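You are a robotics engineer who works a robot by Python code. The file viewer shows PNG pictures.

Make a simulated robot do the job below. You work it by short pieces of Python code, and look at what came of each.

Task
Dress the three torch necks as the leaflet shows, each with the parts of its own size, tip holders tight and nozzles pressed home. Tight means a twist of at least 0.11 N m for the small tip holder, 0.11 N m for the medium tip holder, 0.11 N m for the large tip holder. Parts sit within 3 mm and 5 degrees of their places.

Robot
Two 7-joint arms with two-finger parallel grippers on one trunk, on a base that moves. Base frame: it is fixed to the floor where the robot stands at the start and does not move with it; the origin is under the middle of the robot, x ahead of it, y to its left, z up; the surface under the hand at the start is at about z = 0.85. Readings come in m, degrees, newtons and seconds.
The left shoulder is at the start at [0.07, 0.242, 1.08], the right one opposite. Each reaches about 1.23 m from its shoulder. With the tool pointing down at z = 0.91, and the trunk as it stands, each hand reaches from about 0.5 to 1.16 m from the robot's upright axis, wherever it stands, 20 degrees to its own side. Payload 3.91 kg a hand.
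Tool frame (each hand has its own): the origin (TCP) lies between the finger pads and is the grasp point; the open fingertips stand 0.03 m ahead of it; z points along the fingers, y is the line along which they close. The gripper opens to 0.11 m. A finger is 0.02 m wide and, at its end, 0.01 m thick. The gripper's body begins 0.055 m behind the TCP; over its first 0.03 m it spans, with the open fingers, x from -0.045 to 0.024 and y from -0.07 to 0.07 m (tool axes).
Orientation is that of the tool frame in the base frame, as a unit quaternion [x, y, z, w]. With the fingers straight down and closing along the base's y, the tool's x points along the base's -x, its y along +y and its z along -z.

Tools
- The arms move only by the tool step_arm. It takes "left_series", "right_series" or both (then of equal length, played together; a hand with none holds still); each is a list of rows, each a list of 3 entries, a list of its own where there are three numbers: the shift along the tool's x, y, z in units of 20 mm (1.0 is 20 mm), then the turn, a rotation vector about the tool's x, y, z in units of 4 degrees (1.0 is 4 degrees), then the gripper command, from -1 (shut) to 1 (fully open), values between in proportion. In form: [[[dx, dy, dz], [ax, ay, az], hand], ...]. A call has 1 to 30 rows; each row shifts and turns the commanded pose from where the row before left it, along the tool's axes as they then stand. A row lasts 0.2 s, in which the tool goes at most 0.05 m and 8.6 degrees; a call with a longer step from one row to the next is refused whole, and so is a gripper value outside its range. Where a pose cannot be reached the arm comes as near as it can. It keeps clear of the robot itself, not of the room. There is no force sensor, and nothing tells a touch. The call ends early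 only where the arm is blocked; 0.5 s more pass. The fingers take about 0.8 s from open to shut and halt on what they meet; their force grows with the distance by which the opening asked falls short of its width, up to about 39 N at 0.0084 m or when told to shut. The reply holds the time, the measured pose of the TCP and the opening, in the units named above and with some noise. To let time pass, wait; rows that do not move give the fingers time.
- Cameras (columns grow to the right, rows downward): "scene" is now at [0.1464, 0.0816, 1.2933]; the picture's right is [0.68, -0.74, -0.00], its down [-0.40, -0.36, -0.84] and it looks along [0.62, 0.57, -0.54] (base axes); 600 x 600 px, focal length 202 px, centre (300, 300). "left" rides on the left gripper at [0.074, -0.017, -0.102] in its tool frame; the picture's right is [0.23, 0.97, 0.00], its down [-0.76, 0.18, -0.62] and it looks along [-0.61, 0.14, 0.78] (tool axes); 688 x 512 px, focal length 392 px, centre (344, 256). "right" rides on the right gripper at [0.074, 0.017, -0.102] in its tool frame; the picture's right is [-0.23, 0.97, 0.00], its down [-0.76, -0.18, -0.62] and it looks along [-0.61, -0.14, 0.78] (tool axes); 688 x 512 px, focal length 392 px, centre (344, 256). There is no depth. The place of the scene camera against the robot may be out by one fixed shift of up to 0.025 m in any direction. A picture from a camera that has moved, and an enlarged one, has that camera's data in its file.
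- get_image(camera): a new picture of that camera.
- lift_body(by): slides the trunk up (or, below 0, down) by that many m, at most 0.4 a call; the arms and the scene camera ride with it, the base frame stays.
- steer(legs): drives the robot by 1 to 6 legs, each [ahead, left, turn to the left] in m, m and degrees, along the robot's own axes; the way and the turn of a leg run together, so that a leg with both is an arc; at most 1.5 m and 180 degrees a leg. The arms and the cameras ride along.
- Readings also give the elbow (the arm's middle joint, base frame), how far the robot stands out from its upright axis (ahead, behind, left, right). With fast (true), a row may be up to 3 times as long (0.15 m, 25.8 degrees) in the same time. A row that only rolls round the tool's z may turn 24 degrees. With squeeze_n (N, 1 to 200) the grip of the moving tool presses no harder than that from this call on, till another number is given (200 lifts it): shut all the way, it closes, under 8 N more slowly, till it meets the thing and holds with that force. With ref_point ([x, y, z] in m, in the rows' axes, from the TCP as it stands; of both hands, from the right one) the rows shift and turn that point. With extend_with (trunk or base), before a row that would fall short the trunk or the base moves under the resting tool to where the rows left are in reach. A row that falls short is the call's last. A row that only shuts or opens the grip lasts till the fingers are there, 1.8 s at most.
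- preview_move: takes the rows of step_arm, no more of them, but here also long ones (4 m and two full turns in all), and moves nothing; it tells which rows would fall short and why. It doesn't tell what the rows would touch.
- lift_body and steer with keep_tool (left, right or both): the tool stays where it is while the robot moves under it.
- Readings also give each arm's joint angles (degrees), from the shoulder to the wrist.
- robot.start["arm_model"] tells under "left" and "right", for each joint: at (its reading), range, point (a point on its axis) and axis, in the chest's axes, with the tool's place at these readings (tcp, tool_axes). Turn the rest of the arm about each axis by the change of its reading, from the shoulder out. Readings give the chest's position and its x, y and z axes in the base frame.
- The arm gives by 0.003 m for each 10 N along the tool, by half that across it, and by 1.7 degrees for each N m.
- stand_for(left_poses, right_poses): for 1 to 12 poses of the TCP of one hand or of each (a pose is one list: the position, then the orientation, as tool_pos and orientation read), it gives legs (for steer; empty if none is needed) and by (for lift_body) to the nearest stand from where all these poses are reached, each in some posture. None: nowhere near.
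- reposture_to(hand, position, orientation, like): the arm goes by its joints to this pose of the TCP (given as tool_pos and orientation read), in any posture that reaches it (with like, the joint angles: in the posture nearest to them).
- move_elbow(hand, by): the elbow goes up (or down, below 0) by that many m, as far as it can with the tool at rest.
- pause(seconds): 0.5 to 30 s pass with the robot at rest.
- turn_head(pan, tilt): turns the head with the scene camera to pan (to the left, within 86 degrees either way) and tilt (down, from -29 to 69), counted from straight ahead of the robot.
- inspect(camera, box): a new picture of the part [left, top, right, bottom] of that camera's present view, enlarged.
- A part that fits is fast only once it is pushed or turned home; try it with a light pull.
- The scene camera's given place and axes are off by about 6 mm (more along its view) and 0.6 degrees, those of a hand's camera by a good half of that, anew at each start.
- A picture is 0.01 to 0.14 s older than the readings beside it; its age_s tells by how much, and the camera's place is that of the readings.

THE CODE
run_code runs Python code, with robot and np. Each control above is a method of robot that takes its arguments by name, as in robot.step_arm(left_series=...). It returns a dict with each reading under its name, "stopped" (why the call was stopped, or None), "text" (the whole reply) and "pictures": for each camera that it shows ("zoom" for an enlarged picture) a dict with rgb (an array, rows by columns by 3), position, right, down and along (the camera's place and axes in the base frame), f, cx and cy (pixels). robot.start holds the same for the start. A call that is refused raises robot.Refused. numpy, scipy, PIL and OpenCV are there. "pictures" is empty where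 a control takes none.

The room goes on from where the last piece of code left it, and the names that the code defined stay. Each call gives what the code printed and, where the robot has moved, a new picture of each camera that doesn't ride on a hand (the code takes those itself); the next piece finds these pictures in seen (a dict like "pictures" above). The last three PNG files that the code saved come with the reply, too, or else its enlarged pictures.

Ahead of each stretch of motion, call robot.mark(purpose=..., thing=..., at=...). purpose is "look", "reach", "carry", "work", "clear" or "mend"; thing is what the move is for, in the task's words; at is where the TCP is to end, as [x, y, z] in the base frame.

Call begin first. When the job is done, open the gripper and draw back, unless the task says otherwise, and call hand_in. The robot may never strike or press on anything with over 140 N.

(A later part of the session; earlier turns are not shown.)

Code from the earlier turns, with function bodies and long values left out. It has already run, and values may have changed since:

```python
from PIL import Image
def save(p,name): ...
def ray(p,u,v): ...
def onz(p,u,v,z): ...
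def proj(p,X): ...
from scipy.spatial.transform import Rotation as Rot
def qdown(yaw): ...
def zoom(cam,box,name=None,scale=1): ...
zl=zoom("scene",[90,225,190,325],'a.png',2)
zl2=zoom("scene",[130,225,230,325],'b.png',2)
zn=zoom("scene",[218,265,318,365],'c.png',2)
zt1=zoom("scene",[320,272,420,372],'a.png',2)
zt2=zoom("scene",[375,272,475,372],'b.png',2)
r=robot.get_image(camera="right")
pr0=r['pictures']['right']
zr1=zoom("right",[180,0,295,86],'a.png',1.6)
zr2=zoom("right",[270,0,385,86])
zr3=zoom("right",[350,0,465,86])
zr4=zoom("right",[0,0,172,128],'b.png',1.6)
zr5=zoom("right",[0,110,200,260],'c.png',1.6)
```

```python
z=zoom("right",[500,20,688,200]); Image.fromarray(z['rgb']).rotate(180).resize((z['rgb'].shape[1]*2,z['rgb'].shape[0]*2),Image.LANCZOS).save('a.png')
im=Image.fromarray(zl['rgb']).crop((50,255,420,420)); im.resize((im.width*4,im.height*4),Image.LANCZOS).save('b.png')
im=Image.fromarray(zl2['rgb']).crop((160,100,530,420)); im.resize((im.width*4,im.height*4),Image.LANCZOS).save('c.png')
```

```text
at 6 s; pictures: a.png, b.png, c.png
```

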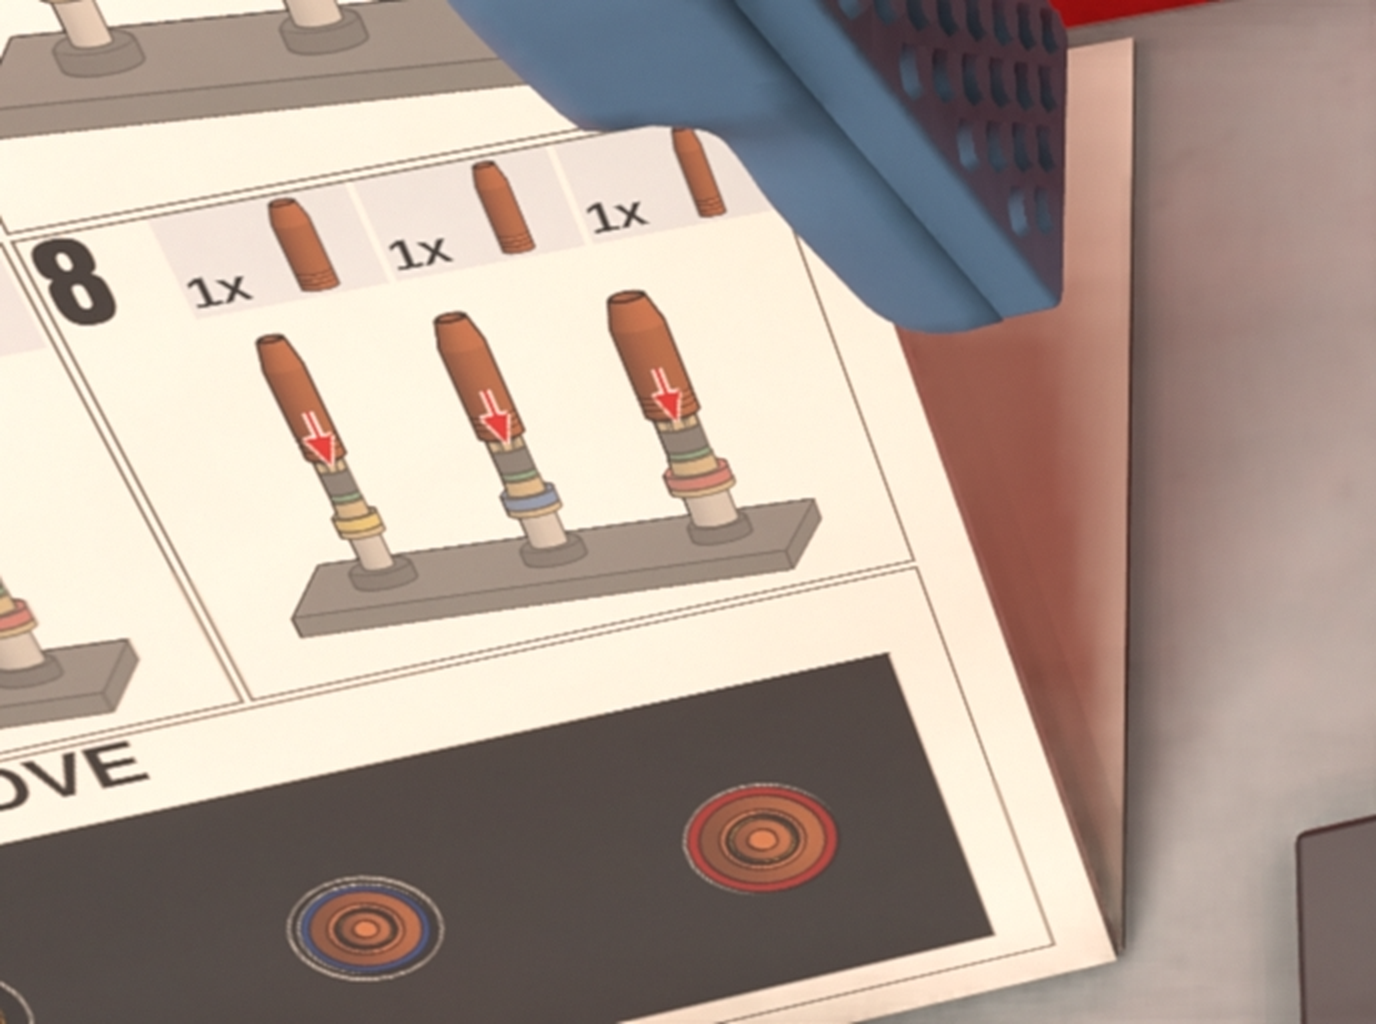

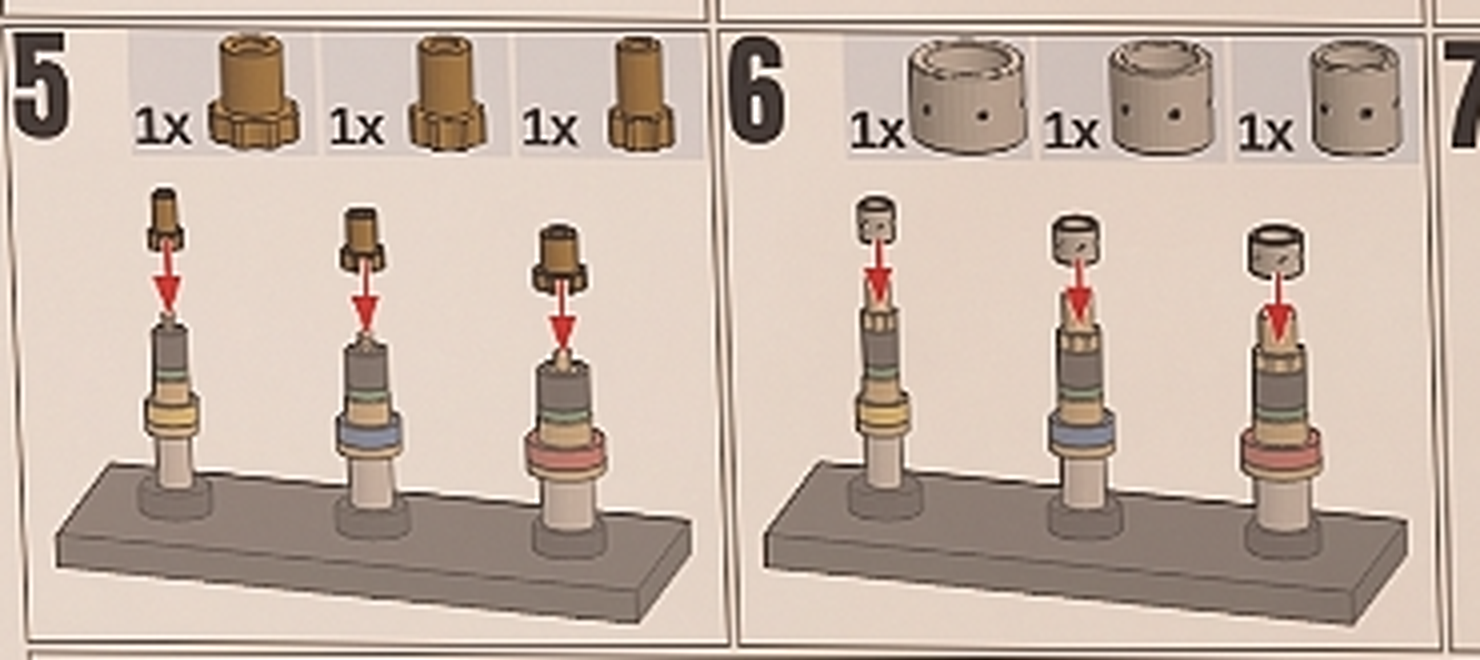

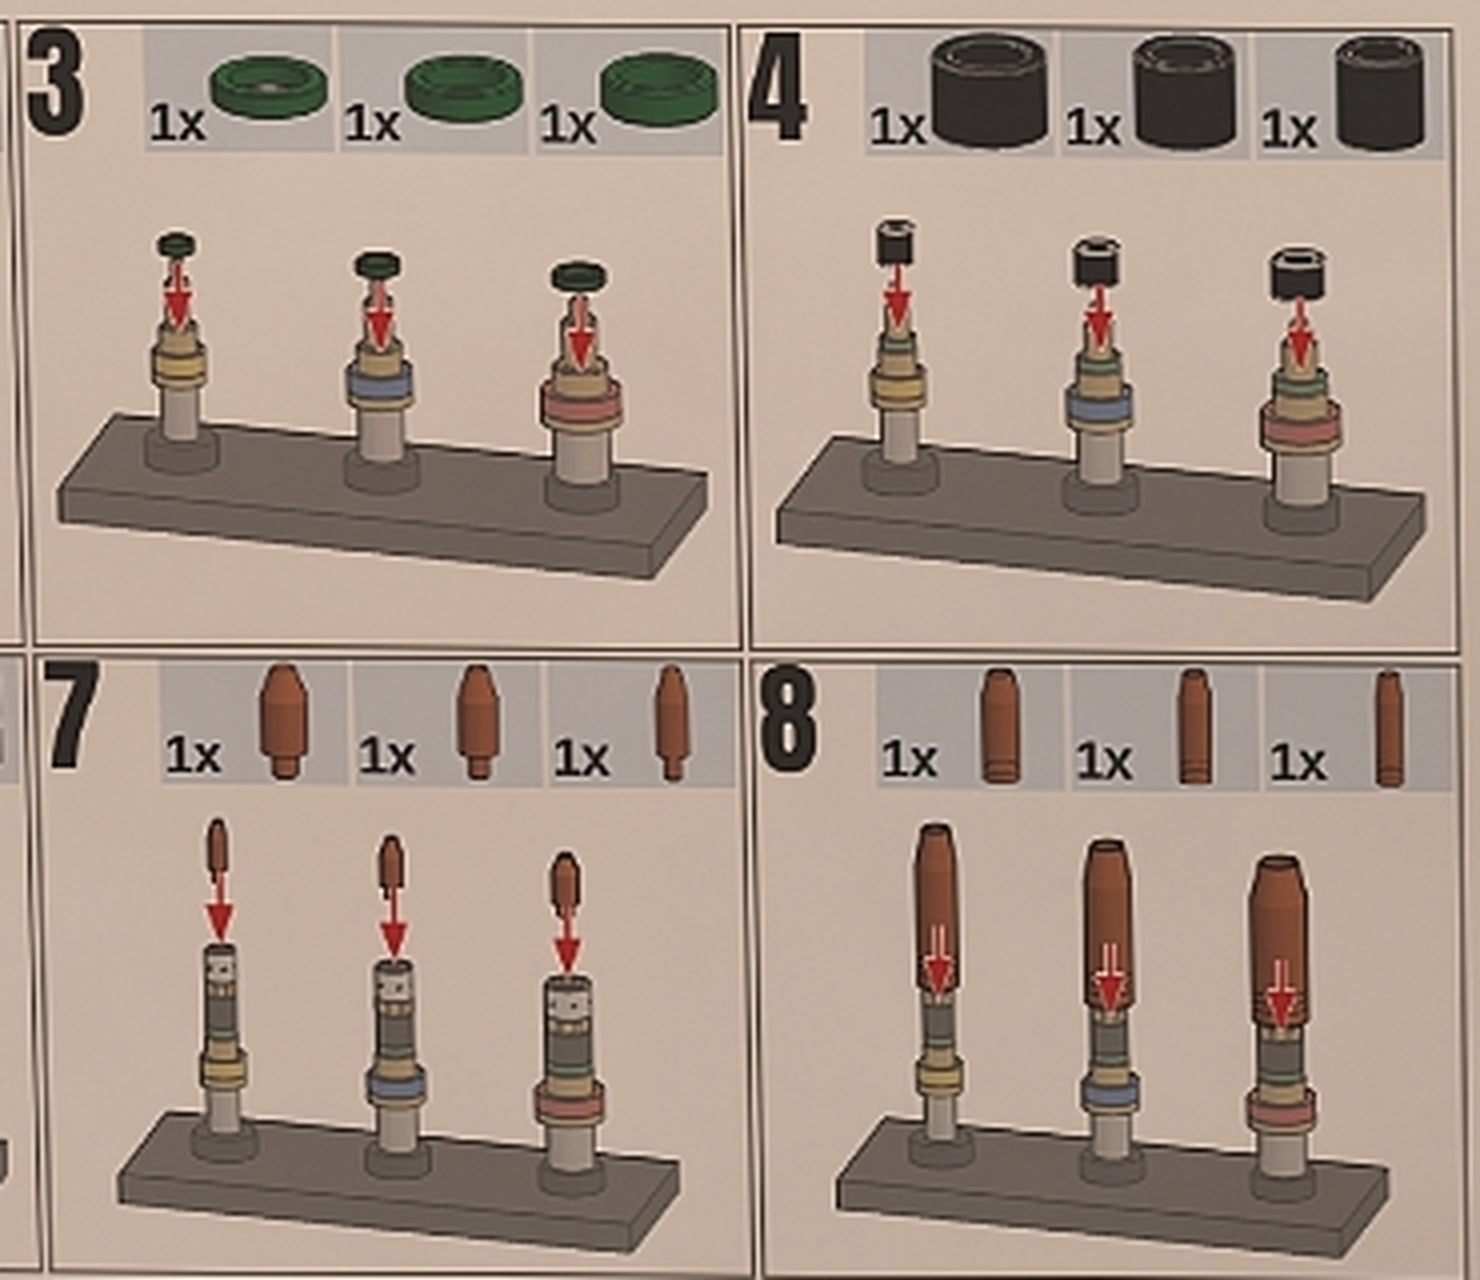

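```python
def tri(obs):
    A=np.zeros((3,3));b=np.zeros(3)
    for p,u,v in obs:
        o,d=ray(p,u,v); M=np.eye(3)-np.outer(d,d); A+=M;b+=M@o
    X=np.linalg.solve(A,b)
    res=[np.linalg.norm(np.cross(X-ray(p,u,v)[0],ray(p,u,v)[1])) for p,u,v in obs]
    return X,np.array(res)
for n,z in (('a.png',zr2),('b.png',zr3)):
    Image.fromarray(z['rgb']).resize((1100,819),Image.LANCZOS).save(n)
S=lambda z,u,v:(z,u/2,v/2)
Rr=lambda z,u,v:(z,u/1.6,v/1.6)
for n,o in dict(neckL=[S(zn,981,454),Rr(zr1,171,776)],
  tipM=[S(zt1,409,777),Rr(zr4,236,191)],holdS=[S(zt1,277,714),Rr(zr4,557,376)],blue=[S(zt1,636,668),Rr(zr4,202,728)],
  yellow=[S(zt1,224,555),Rr(zr5,750,132)],nozL=[S(zt1,398,174),Rr(zr5,576,718)],nozS=[S(zt1,729,175),Rr(zr5,171,798)],
  blackL=[S(zt1,458,582),Rr(zr5,419,112)],tipL=[S(zt1,683,464),Rr(zr5,187,360)],holdM=[S(zt1,568,391),Rr(zr5,426,516)]).items():
    print(n,*tri(o))
```

```text
neckL [0.5459 0.7472 0.9801] [0.0023 0.0023]
tipM [0.5088 0.5892 0.9085] [0.0021 0.0021]
holdS [0.5365 0.6174 0.8996] [0.0021 0.0021]
blue [0.5867 0.523  0.8851] [0.0023 0.0023]
yellow [0.6168 0.6283 0.886 ] [0.0023 0.0023]
nozL [0.707  0.5865 0.9605] [0.0024 0.0024]
nozS [0.7205 0.493  0.9611] [0.0023 0.0023]
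blackL [0.6057 0.5677 0.8928] [0.0021 0.0021]
tipL [0.6468 0.5067 0.9098] [0.0024 0.0024]
holdM [0.6906 0.5308 0.902 ] [0.0022 0.0022]
at 6 s; pictures: a.png, b.png
```

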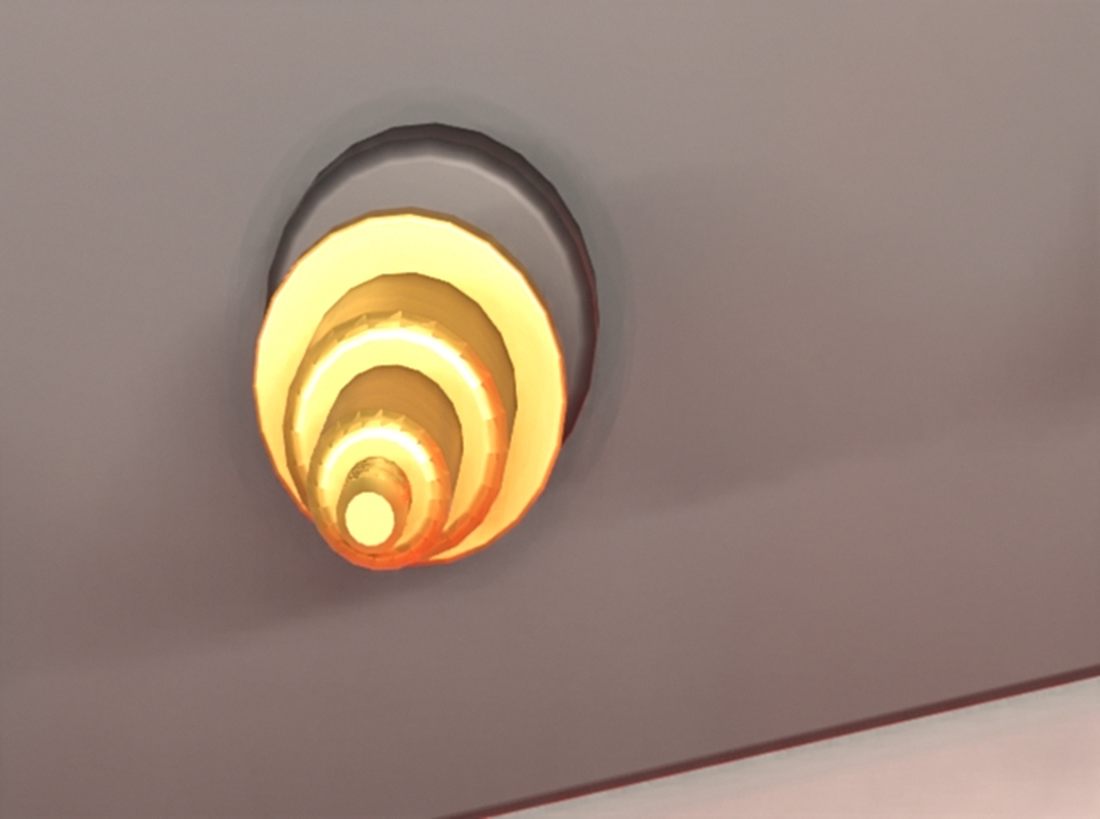

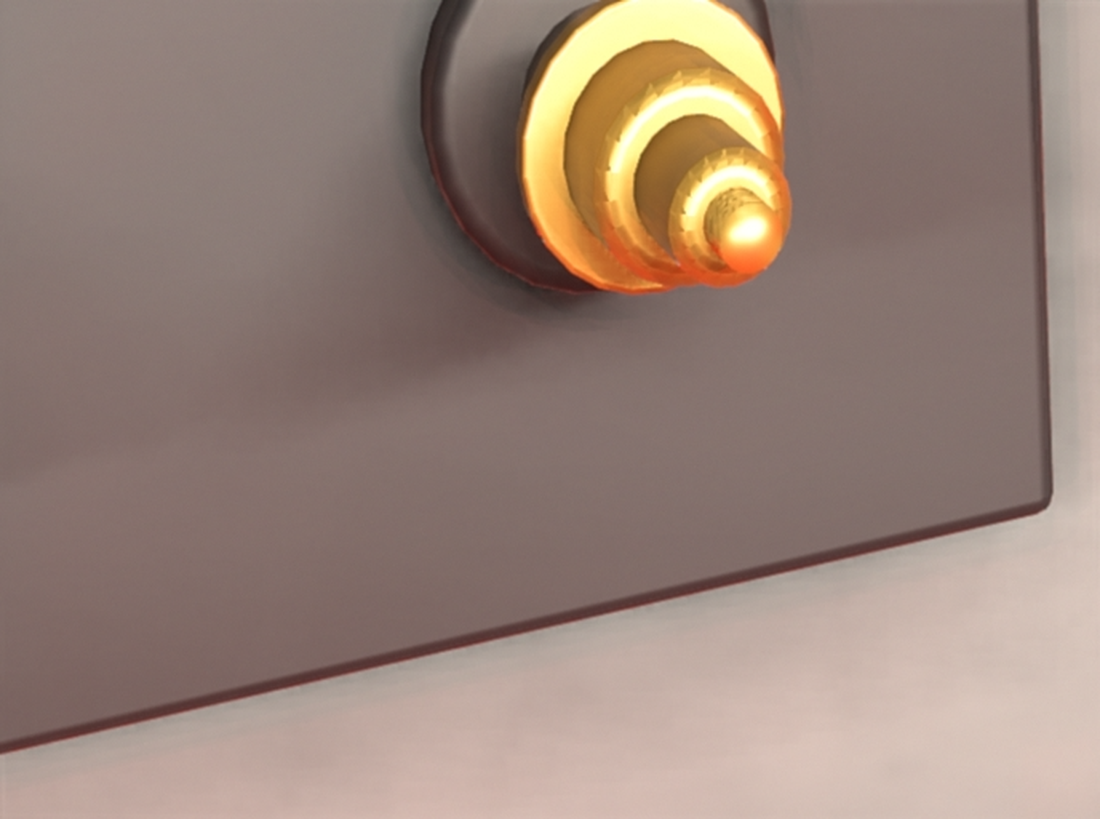

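```python
for i in range(5):
    r=robot.get_image(camera="right"); q=r['pictures']['right']
    print(q['position'],q['right'],q['along'],q['age_s'], r.get('right_tool_pos'))
print(r.keys()); print(r['text'])
print(repr(q['position'].tolist()),q['right'].tolist())
zf1=zoom("right",[130,180,245,266],'a.png',1.6)
zf2=zoom("right",[480,125,595,211],'b.png',1.6)
print(robot.preview_move(right_series=[[[0,0,1],[0,0,0],1]]))
```

```text
[0.4706 0.8687 1.312 ] [ 0.0744  0.9972 -0.002 ] [ 0.6199 -0.0477 -0.7832] 0.107 None
[0.4706 0.8687 1.312 ] [ 0.0744  0.9972 -0.002 ] [ 0.6199 -0.0477 -0.7832] 0.107 None
[0.4706 0.8687 1.312 ] [ 0.0744  0.9972 -0.002 ] [ 0.6199 -0.0477 -0.7832] 0.107 None
[0.4706 0.8687 1.312 ] [ 0.0744  0.9972 -0.002 ] [ 0.6199 -0.0477 -0.7832] 0.107 None
[0.4706 0.8687 1.312 ] [ 0.0744  0.9972 -0.002 ] [ 0.6199 -0.0477 -0.7832] 0.107 None
dict_keys(['stopped', 'text', 'taken', 'pictures'])
taken
[0.4706, 0.8687, 1.312] [0.0744, 0.9972, -0.002]
{'stopped': None, 'text': 'every row is in reach', 'every row is in reach': '', 'pictures': {}}
at 6 s; pictures: scene, a.png, b.png
```

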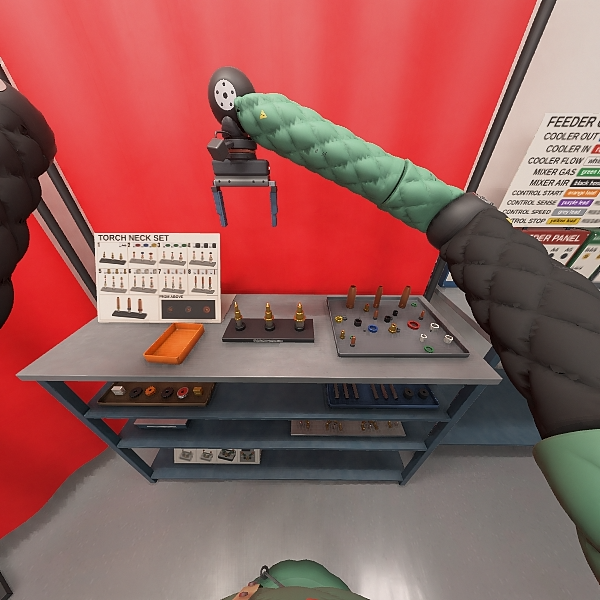

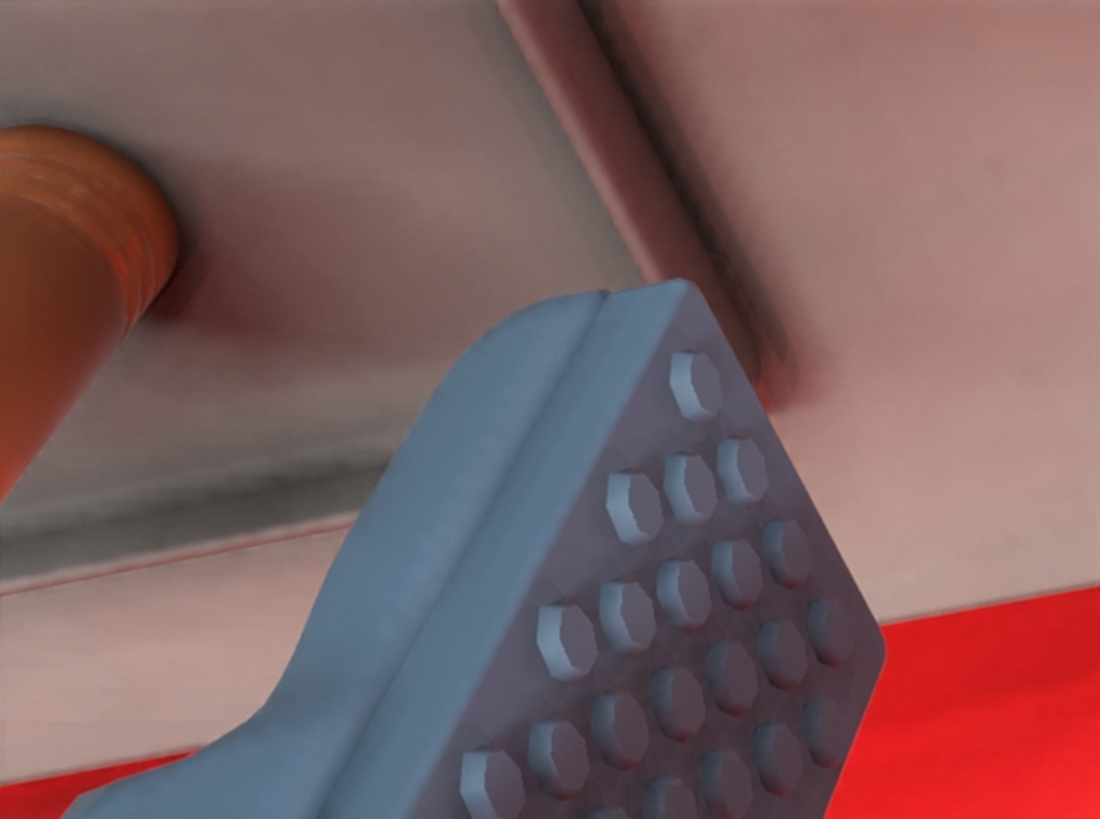

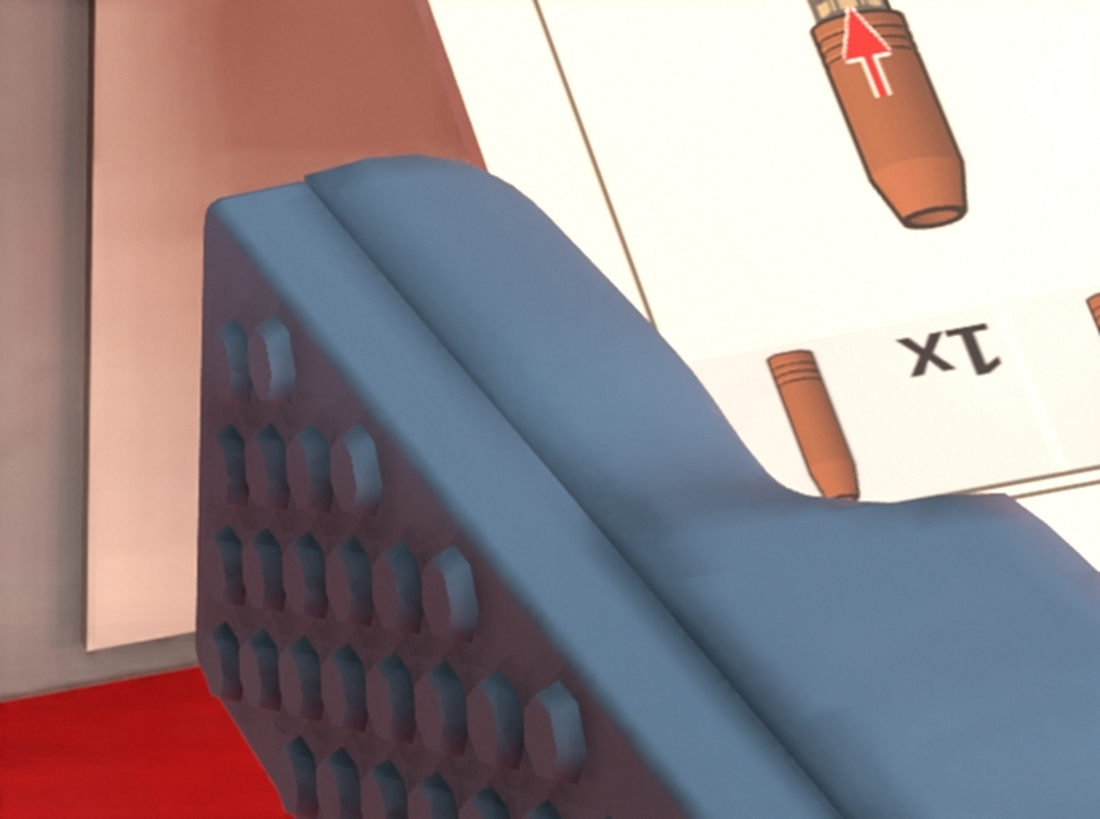

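```python
import cv2, pickle, time
from scipy.optimize import least_squares
from PIL import ImageDraw
rough={}
for n,(z_,u,v,h) in dict(ringS=(zt1,224,555,.885),ringM=(zt1,636,668,.885),ringL=(zt2,466,622,.885),
   greenS=(zt1,386,780,.881),greenM=(zt2,470,388,.881),greenL=(zt2,647,918,.881),
   blackS=(zt1,910,471,.893),blackM=(zt1,815,543,.893),blackL=(zt1,458,582,.893),
   holdS=(zt1,277,714,.901),holdM=(zt1,568,391,.901),holdL=(zt1,888,638,.901),
   diffS=(zt2,586,772,.893),diffM=(zt2,891,783,.893),diffL=(zt2,720,645,.893),
   tipS=(zt2,586,466,.909),tipM=(zt1,409,777,.909),tipL=(zt1,683,464,.909),
   nozS=(zt1,729,175,.961),nozM=(zt1,1062,176,.961),nozL=(zt1,398,174,.961),
   pegA=(zt1,296,528,.888),pegB=(zt1,478,546,.883),pegC=(zt1,537,693,.883),pegD=(zt1,851,530,.888),pegE=(zt1,941,678,.888),pegF=(zt2,674,696,.883),
   neckS=(zn,210,449,.98),neckM=(zn,595,452,.98),neckL=(zn,981,454,.98)).items():
    rough[n]=onz(z_,u/2,v/2,h); print(n,rough[n])
print(tri([S(zn,595,452),Rr(zr2,369,518)]),tri([S(zn,210,449),Rr(zr3,751,240)]))

def Ryaw(y): return Rot.from_euler('z',y,degrees=True).as_matrix()@np.diag([-1.,1,-1])
def yaw_of(R): return np.degrees(np.arctan2(-R[0,1],R[1,1]))
class St: pass
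st=St(); st.p=np.array([0.5461,0.8629,1.2092]); st.R=Rot.from_quat([-0.078,0.997,-0.001,-0.001]).as_matrix(); st.w=0.11; st.yaw=yaw_of(st.R); st.last=None; st.log=[]
def gcmd(w): return float(np.clip(w/0.055-1,-1,1))
def make_rows(poses):
    p,R=st.p.copy(),st.R.copy(); rows=[]
    for (P,RR,w) in poses:
        d=R.T@(P-p)/0.02; a=np.degrees(Rot.from_matrix(R.T@RR).as_rotvec())/4
        rows.append([[float(x) for x in d],[float(x) for x in a],gcmd(w)]); p,R=P,RR
    return rows
def send(poses,verbose=True,**kw):
    r=None
    for i in range(0,len(poses),30):
        ch=poses[i:i+30]
        r=robot.step_arm(right_series=make_rows(ch),**kw)
        st.p,st.R,st.w=ch[-1][0].copy(),ch[-1][1].copy(),ch[-1][2]
        st.last=r
        m=np.array(r['right_tool_pos']); Rm=Rot.from_quat(r['right_orientation']).as_matrix()
        st.log.append((st.p.copy(),st.R.copy(),st.w,m,Rm,r['right_gripper_width'],r['right_joint angles']))
        if verbose or r['stopped']:
            print('t',r['clock'],'cmd',st.p,'err mm',((m-st.p)*1000).round(2),'rot err',np.degrees(Rot.from_matrix(Rm@st.R.T).as_rotvec()).round(2),'w',r['right_gripper_width'],'j',r['right_joint angles'],'elb',r['right_elbow'],'stopped',r['stopped'])
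        if r['stopped']: print(r['text']); raise RuntimeError('stopped')
    return r
def curve(pts,rad):
    pts=[np.array(q,float) for q in pts]; out=[pts[0]]
    for i in range(1,len(pts)-1):
        a,b,c=pts[i-1],pts[i],pts[i+1]
        la,lc=np.linalg.norm(b-a),np.linalg.norm(c-b)
        ra=min(rad,la*(1 if i==1 else .5)); rc=min(rad,lc*(1 if i==len(pts)-2 else .5))
        A=b+(a-b)/la*ra; C=b+(c-b)/lc*rc
        for t in np.linspace(0,1,20): out.append((1-t)**2*A+2*t*(1-t)*b+t*t*C)
    out.append(pts[-1]); out=np.array(out)
    s=np.r_[0,np.cumsum(np.linalg.norm(np.diff(out,axis=0),axis=1))]
    return out,s
def sm(x): x=np.clip(x,0,1); return x*x*(3-2*x)
TILT=np.eye(3)
def plan(pts,yaw=None,w=None,v=0.042,rad=0.04,yspan=(0,1),wspan=(0,1),nmin=2,tilt=None):
    """smooth path from the commanded pose through pts; v = peak m per row"""
    out,s=curve([st.p]+list(pts),rad); L=s[-1]
    yaw=st.yaw if yaw is None else yaw; w=st.w if w is None else w
    T1=TILT if tilt is None else tilt
    t0=Rot.from_matrix(st.R@Ryaw(st.yaw).T).as_rotvec(); t1=Rot.from_matrix(T1).as_rotvec()
    n=max(nmin,int(np.ceil(L/v)))
    while True:
        t=(np.arange(n)+.5)/n; ramp=min(.5,max(.25,3/n)); vel=np.minimum(1,np.minimum(t,1-t)/ramp); f=np.cumsum(vel)/vel.sum()
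        g=np.clip((f-yspan[0])/(yspan[1]-yspan[0]),0,1); g=.5*g+.5*sm(g)
        ys=st.yaw+(yaw-st.yaw)*g
        if np.diff(np.r_[0,f]).max()*L<=v and np.abs(np.diff(np.r_[st.yaw,ys])).max()<=8.3: break
        n+=1
    poses=[]
    for fi,yi,gi in zip(f,ys,g):
        P=np.array([np.interp(fi*L,s,out[:,k]) for k in range(3)]) if L>1e-9 else st.p.copy()
        wi=st.w+(w-st.w)*np.clip((fi-wspan[0])/(wspan[1]-wspan[0]),0,1)
        poses.append((P,Rot.from_rotvec(t0+(t1-t0)*gi).as_matrix()@Ryaw(yi),wi))
    return poses,yaw
def go(pts,send_kw={},**kw):
    poses,yaw=plan(pts,**kw); r=send(poses,**send_kw); st.yaw=yaw; return r
def prev(pts,**kw):
    poses,yaw=plan(pts,**kw); print(len(poses),robot.preview_move(right_series=make_rows(poses[:30]))['text'])
prev([[0.57,0.43,1.09]],yaw=8.8,w=0.06)
```

```text
ringS [0.6155 0.6301 0.885 ]
ringM [0.5843 0.525  0.885 ]
ringL [0.6243 0.3938 0.885 ]
greenS [0.5358 0.5906 0.881 ]
greenM [0.7498 0.3543 0.881 ]
greenL [0.5224 0.3834 0.881 ]
blackS [0.6751 0.4387 0.893 ]
blackM [0.6358 0.4723 0.893 ]
blackL [0.603  0.5696 0.893 ]
holdS [0.5328 0.6194 0.901 ]
holdM [0.6891 0.5325 0.901 ]
holdL [0.5864 0.4663 0.901 ]
diffS [0.5579 0.3886 0.893 ]
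diffM [0.5654 0.3177 0.893 ]
diffL [0.614  0.3376 0.893 ]
tipS [0.6682 0.3568 0.909 ]
tipM [0.5062 0.5911 0.909 ]
tipL [0.6446 0.5087 0.909 ]
nozS [0.7167 0.4952 0.961 ]
nozM [0.7313 0.4012 0.961 ]
nozL [0.7021 0.5886 0.961 ]
pegA [0.6271 0.6107 0.888 ]
pegB [0.6335 0.5601 0.883 ]
pegC [0.5726 0.5508 0.883 ]
pegD [0.6506 0.4587 0.888 ]
pegE [0.5888 0.4497 0.888 ]
pegF [0.6038 0.349  0.883 ]
neckS [0.517  0.9288 0.98  ]
neckM [0.5302 0.8389 0.98  ]
neckL [0.5438 0.7489 0.98  ]
(array([0.5333, 0.8378, 0.9788]), array([0.0021, 0.0021])) (array([0.5208, 0.9289, 0.9777]), array([0.0019, 0.0019]))
15 every row is in reach
at 6 s; pictures: scene
```

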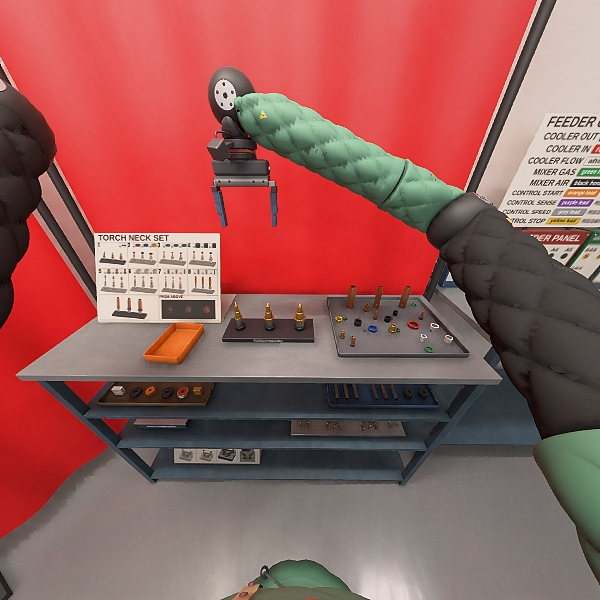

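```python
robot.mark(purpose="reach",thing="large colour ring (red)",at=[0.624,0.394,0.905])
r=go([[0.56,0.47,1.10]],yaw=8.8)
print(r['pictures'].keys())
V={}
def snap(tag,boxes=(),cam="right"):
    full=robot.get_image(camera=cam)['pictures'][cam]
    zs=[zoom(cam,b) for b in boxes]
    V[tag]=dict(full=full,z=zs,cmd=(st.p.copy(),st.R.copy(),st.w),r={k:v for k,v in st.last.items() if k!='pictures'})
    return V[tag]
v=snap('t1',[[x,y,x+172,y+128] for y in (0,110) for x in (0,130,260,390,516)])
save(v['full'],'a.png'); print({k:x for k,x in v['full'].items() if k!='rgb'})
```

```text
t 9.6 cmd [0.56 0.47 1.1 ] err mm [-2.   0.   0.8] rot err [-0.12  0.11  0.15] w 0.1101 j [105.3, 59.3, -82.4, 119.8, -72.8, 103.8, -116.9] elb [0.3701, 0.0196, 1.1622] stopped None
dict_keys([])
{'position': array([0.482 , 0.475 , 1.2031]), 'right': array([ 0.0707,  0.9975, -0.0021]), 'down': array([ 0.7822, -0.0542,  0.6208]), 'along': array([ 0.619 , -0.0455, -0.784 ]), 'f': 391.6, 'cx': 344.0, 'cy': 256.0, 'age_s': 0.112}
at 10 s; pictures: scene, a.png
```

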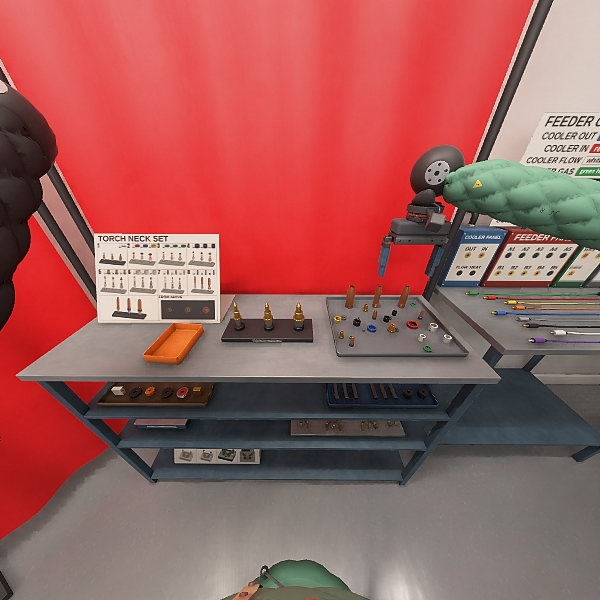

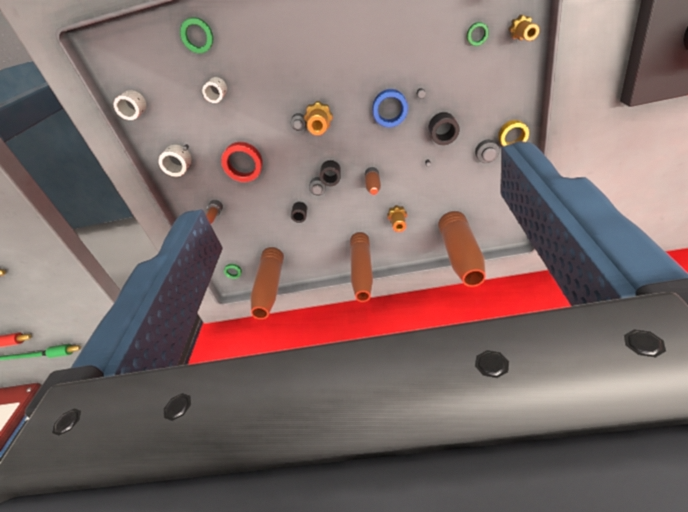

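```python
zz=V['t1']['z']
def mosaic(ims,cols,name,scale=1):
    ims=[Image.fromarray(np.asarray(i).astype(np.uint8)) if not isinstance(i,Image.Image) else i for i in ims]
    w=max(i.width for i in ims);h=max(i.height for i in ims);rows=(len(ims)+cols-1)//cols
    M=Image.new('RGB',(w*cols,h*rows))
    for k,i in enumerate(ims): M.paste(i,((k%cols)*w,(k//cols)*h))
    if scale!=1: M=M.resize((int(M.width*scale),int(M.height*scale)),Image.LANCZOS)
    M.save(name)
mosaic([zz[2]['rgb'],zz[3]['rgb'],zz[7]['rgb'],zz[8]['rgb']],2,'a.png')
mosaic([zz[0]['rgb'],zz[1]['rgb'],zz[5]['rgb'],zz[6]['rgb']],2,'b.png')
print(seen['scene']['position'],seen['scene']['right'],seen['scene']['along'],st.last['chest position'],st.last['chest axes'],st.last['robot x, y, heading'])
```

```text
[0.0718 0.6708 1.2939] [ 0.1551 -0.9879 -0.0003] [ 0.8334  0.131  -0.5369] [-0.0943, 0.6451, 1.079] [[0.9877, 0.1564, -0.0072], [-0.1564, 0.9877, 0.0003], [0.0072, 0.0008, 1.0]] [-0.1011, 0.646, 8.8]
at 10 s; pictures: a.png, b.png
```

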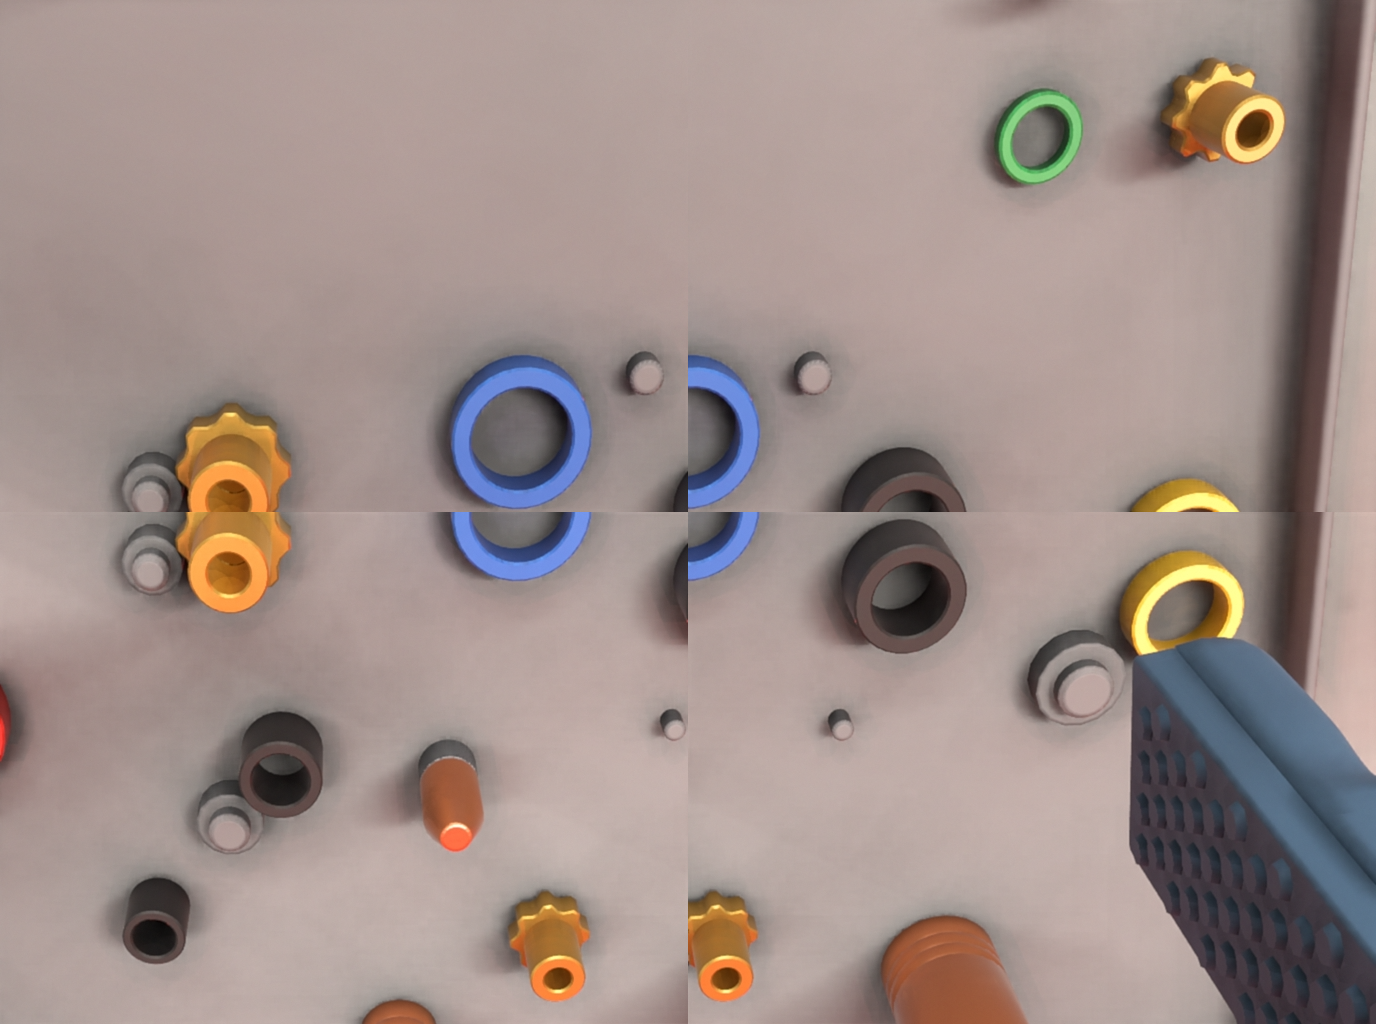

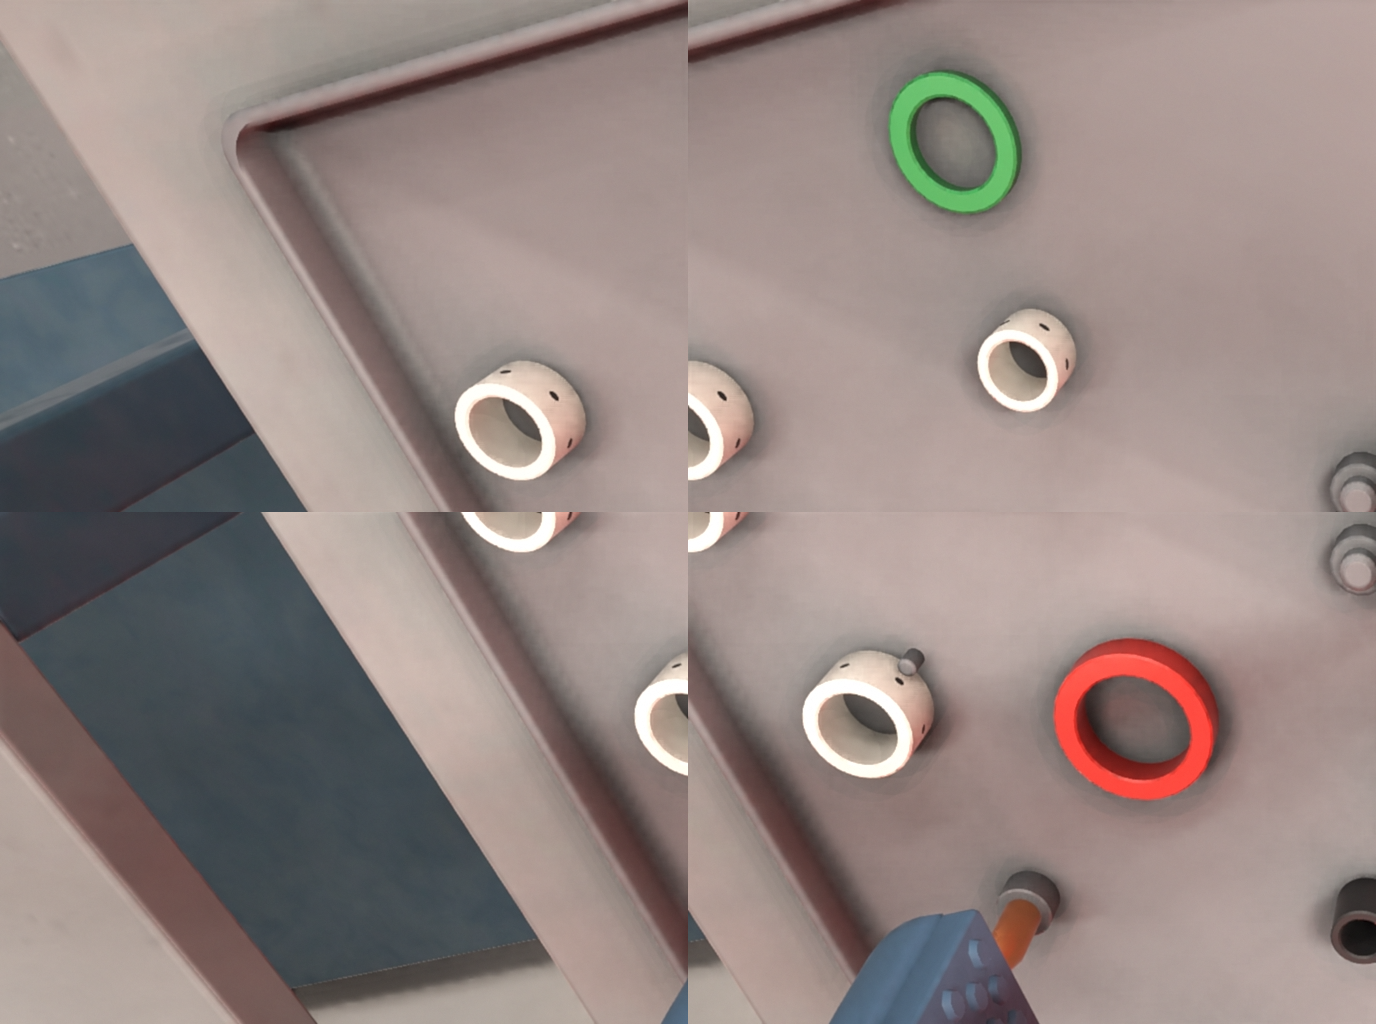

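```python
T=lambda k,u,v:(zz[k],u%688,v%512)
obs=dict(
 holdS=[S(zt1,277,714),Rr(zr4,557,376),T(3,1253,129)],
 ringM=[S(zt1,636,668),Rr(zr4,202,728),T(2,521,438)],
 ringS=[S(zt1,224,555),Rr(zr5,750,132)],
 greenS=[Rr(zr4,443,378),T(3,1040,137)],
 blackL=[S(zt1,458,582),Rr(zr5,419,112),T(8,911,605)],
 tipL=[S(zt1,683,464),Rr(zr5,187,360),T(7,455,837)],
 holdM=[S(zt1,568,391),Rr(zr5,426,516),T(7,557,978)],
 pegA=[S(zt1,296,528),Rr(zr5,686,208),T(8,1086,691)],
 pegB=[S(zt1,478,546),Rr(zr5,480,251),T(8,843,730)],
 pegC=[S(zt1,537,693),Rr(zr4,331,656),T(2,646,378)],
 pegD=[S(zt1,851,530),Rr(zr5,47,358),T(7,229,832)],
 blackM=[S(zt1,815,543),Rr(zr5,48,303),T(7,281,783)])
for n,o in obs.items():
    if len(o)==3: print(n,tri(o[1:]),tri([o[0],o[2]]))
    else: print(n,tri(o))
```

```text
holdS (array([0.54  , 0.6049, 0.883 ]), array([0.0002, 0.0002])) (array([0.5434, 0.6114, 0.8857]), array([0.0079, 0.0079]))
ringM (array([0.5927, 0.5056, 0.8673]), array([0.0001, 0.0001])) (array([0.5958, 0.513 , 0.8709]), array([0.0087, 0.0087]))
ringS (array([0.6168, 0.6283, 0.886 ]), array([0.0023, 0.0023]))
greenS (array([0.5423, 0.5731, 0.8618]), array([0.0002, 0.0002]))
blackL (array([0.613 , 0.5523, 0.875 ]), array([0.0004, 0.0004])) (array([0.6177, 0.5594, 0.8761]), array([0.0081, 0.0081]))
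tipL (array([0.6553, 0.4887, 0.8932]), array([0.0003, 0.0003])) (array([0.6596, 0.496 , 0.894 ]), array([0.0085, 0.0085]))
holdM (array([0.7015, 0.5131, 0.8838]), array([0.0004, 0.0004])) (array([0.7073, 0.5205, 0.8836]), array([0.0086, 0.0086]))
pegA (array([0.6392, 0.5951, 0.8683]), array([0.0003, 0.0003])) (array([0.6437, 0.6022, 0.8694]), array([0.008, 0.008]))
pegB (array([0.6475, 0.5419, 0.8633]), array([0.0004, 0.0004])) (array([0.6518, 0.549 , 0.8639]), array([0.0081, 0.0081]))
pegC (array([0.5835, 0.5319, 0.8633]), array([0.0001, 0.0001])) (array([0.587 , 0.5391, 0.8658]), array([0.0084, 0.0084]))
pegD (array([0.663 , 0.4358, 0.8698]), array([0.0001, 0.0001])) (array([0.6648, 0.4441, 0.8744]), array([0.0088, 0.0088]))
blackM (array([0.6478, 0.4499, 0.8758]), array([0.0001, 0.0001])) (array([0.651 , 0.4577, 0.8783]), array([0.0087, 0.0087]))
at 10 s; pictures: none, as the robot has not moved
```

```python
from scipy.ndimage import map_coordinates, gaussian_filter, gaussian_filter1d
def camR(p):
    R=np.array([p['right'],p['down'],p['along']],float).T; U,_,Vt=np.linalg.svd(R); return U@Vt
def corr(p,d):
    R=camR(p); q=dict(p); q['position']=np.array(p['position'])+R@np.array(d[:3]); R2=R@Rot.from_rotvec(d[3:6]).as_matrix()
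    q['right'],q['down'],q['along']=R2.T; return q
def P3(p,X):
    v=(np.atleast_2d(X)-np.array(p['position']))@np.array([p['right'],p['down'],p['along']]).T
    return np.c_[p['cx']+p['f']*v[:,0]/v[:,2],p['cy']+p['f']*v[:,1]/v[:,2]]
def B3(p,uv,z):
    uv=np.atleast_2d(uv); d=np.c_[(uv[:,0]-p['cx'])/p['f'],(uv[:,1]-p['cy'])/p['f'],np.ones(len(uv))]@np.array([p['right'],p['down'],p['along']])
    o=np.array(p['position']); return o+d*((z-o[2])/d[:,2])[:,None]
H3={n:tri(o[1:])[0] for n,o in obs.items() if len(o)==3}
def f(d):
    return np.r_[np.concatenate([P3(corr(obs[n][0][0],d),H3[n])[0]-obs[n][0][1:] for n in H3])/1.0,d[:3]/0.02,d[3:]/0.008]
s=least_squares(f,np.zeros(6)); dS=s.x; print(dS,np.abs(s.fun).max())
for n,o in dict(neckL=[S(zn,981,454),Rr(zr1,171,776)],neckM=[S(zn,595,452),Rr(zr2,369,518)],neckS=[S(zn,210,449),Rr(zr3,751,238)],
  tipM=[S(zt1,409,777),Rr(zr4,236,191)],ringS=[S(zt1,224,555),Rr(zr5,750,132)],nozL=[S(zt1,398,174),Rr(zr5,576,718)],nozS=[S(zt1,729,175),Rr(zr5,171,798)],
  ringL=[S(zt2,466,622),T(6,1134,727)],greenL=[S(zt2,647,918),T(1,953,142)],diffS=[S(zt2,586,772),T(1,1018,369)],diffM=[S(zt2,891,783),T(0,505,432)],diffL=[S(zt2,720,645),T(6,858,728)],
  holdL=[S(zt1,888,638),T(7,228,573)],blackS=[S(zt1,910,471),T(7,154,937)],pegE=[S(zt1,941,678),T(7,150,572)],pegF=[S(zt2,674,696),T(6,907,666)],
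  nozM=[S(zt1,1062,176),(V['t1']['full'],260.5,312.5)],greenM=[S(zt2,470,388),(V['t1']['full'],232,271.5)]).items():
    o[0]=(corr(o[0][0],dS),)+o[0][1:]; X,res=tri(o); H3[n]=X; print(n,X,res)
H3['greenS']=tri(obs['greenS'])[0]; H3['tipS']=onz(corr(zt2,dS),586/2,466/2,0.893); print(H3['tipS'])
```

```text
[ 0.0059  0.0054 -0.0143 -0.0048  0.0052 -0.0031] 1.0031577200504387
neckL [0.5499 0.7404 0.967 ] [0.0003 0.0003]
neckM [0.5367 0.8348 0.9658] [0.0002 0.0002]
neckS [0.5235 0.9294 0.9649] [0. 0.]
tipM [0.5113 0.5753 0.8923] [0.0002 0.0002]
ringS [0.6242 0.6157 0.868 ] [0.0002 0.0002]
nozL [0.7187 0.5719 0.9455] [0.0004 0.0004]
nozS [0.7328 0.4741 0.9464] [0.0002 0.0002]
ringL [0.6308 0.3699 0.8708] [0. 0.]
greenL [0.5273 0.3579 0.8647] [0.0002 0.0002]
diffS [0.5661 0.3624 0.8758] [0.0003 0.0003]
diffM [0.573  0.2885 0.8767] [0.0004 0.0004]
diffL [0.6241 0.3093 0.8764] [0.0005 0.0005]
holdL [0.5956 0.444  0.8841] [0.0001 0.0001]
blackS [0.6872 0.415  0.8763] [0.0002 0.0002]
pegE [0.5994 0.4259 0.8695] [0.0001 0.0001]
pegF [0.6153 0.3198 0.8644] [0.0002 0.0002]
nozM [0.7451 0.377  0.9482] [0.0003 0.0003]
greenM [0.7621 0.3274 0.8657] [0.0005 0.0005]
[0.6808 0.3291 0.893 ]
at 10 s; pictures: none, as the robot has not moved
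```

```python
r=go([[0.633,0.369,0.985],[0.633,0.369,0.932]],w=0.052,wspan=(0,.7))
v=snap('t2',[[260,90,432,218],[230,150,345,236],[350,130,465,216]]+[[x,y,x+172,y+128] for y in (0,110,200) for x in (0,130,390,516)])
save(v['full'],'a.png'); mosaic([z['rgb'] for z in v['z'][:3]],2,'b.png'); print({k:x for k,x in v['full'].items() if k!='rgb'})
```

```text
t 12.3 cmd [0.633 0.369 0.932] err mm [ 0.1 -0.1  1.7] rot err [0.23 0.02 0.26] w 0.0521 j [93.8, 67.6, -89.0, 114.8, -86.9, 93.3, -132.7] elb [0.3179, -0.0276, 1.0975] stopped None
{'position': array([0.5583, 0.3729, 1.0352]), 'right': array([0.0715, 0.9974, 0.0011]), 'down': array([ 0.7817, -0.0567,  0.6211]), 'along': array([ 0.6195, -0.0436, -0.7838]), 'f': 391.6, 'cx': 344.0, 'cy': 256.0, 'age_s': 0.106}
at 12 s; pictures: scene, a.png, b.png
```

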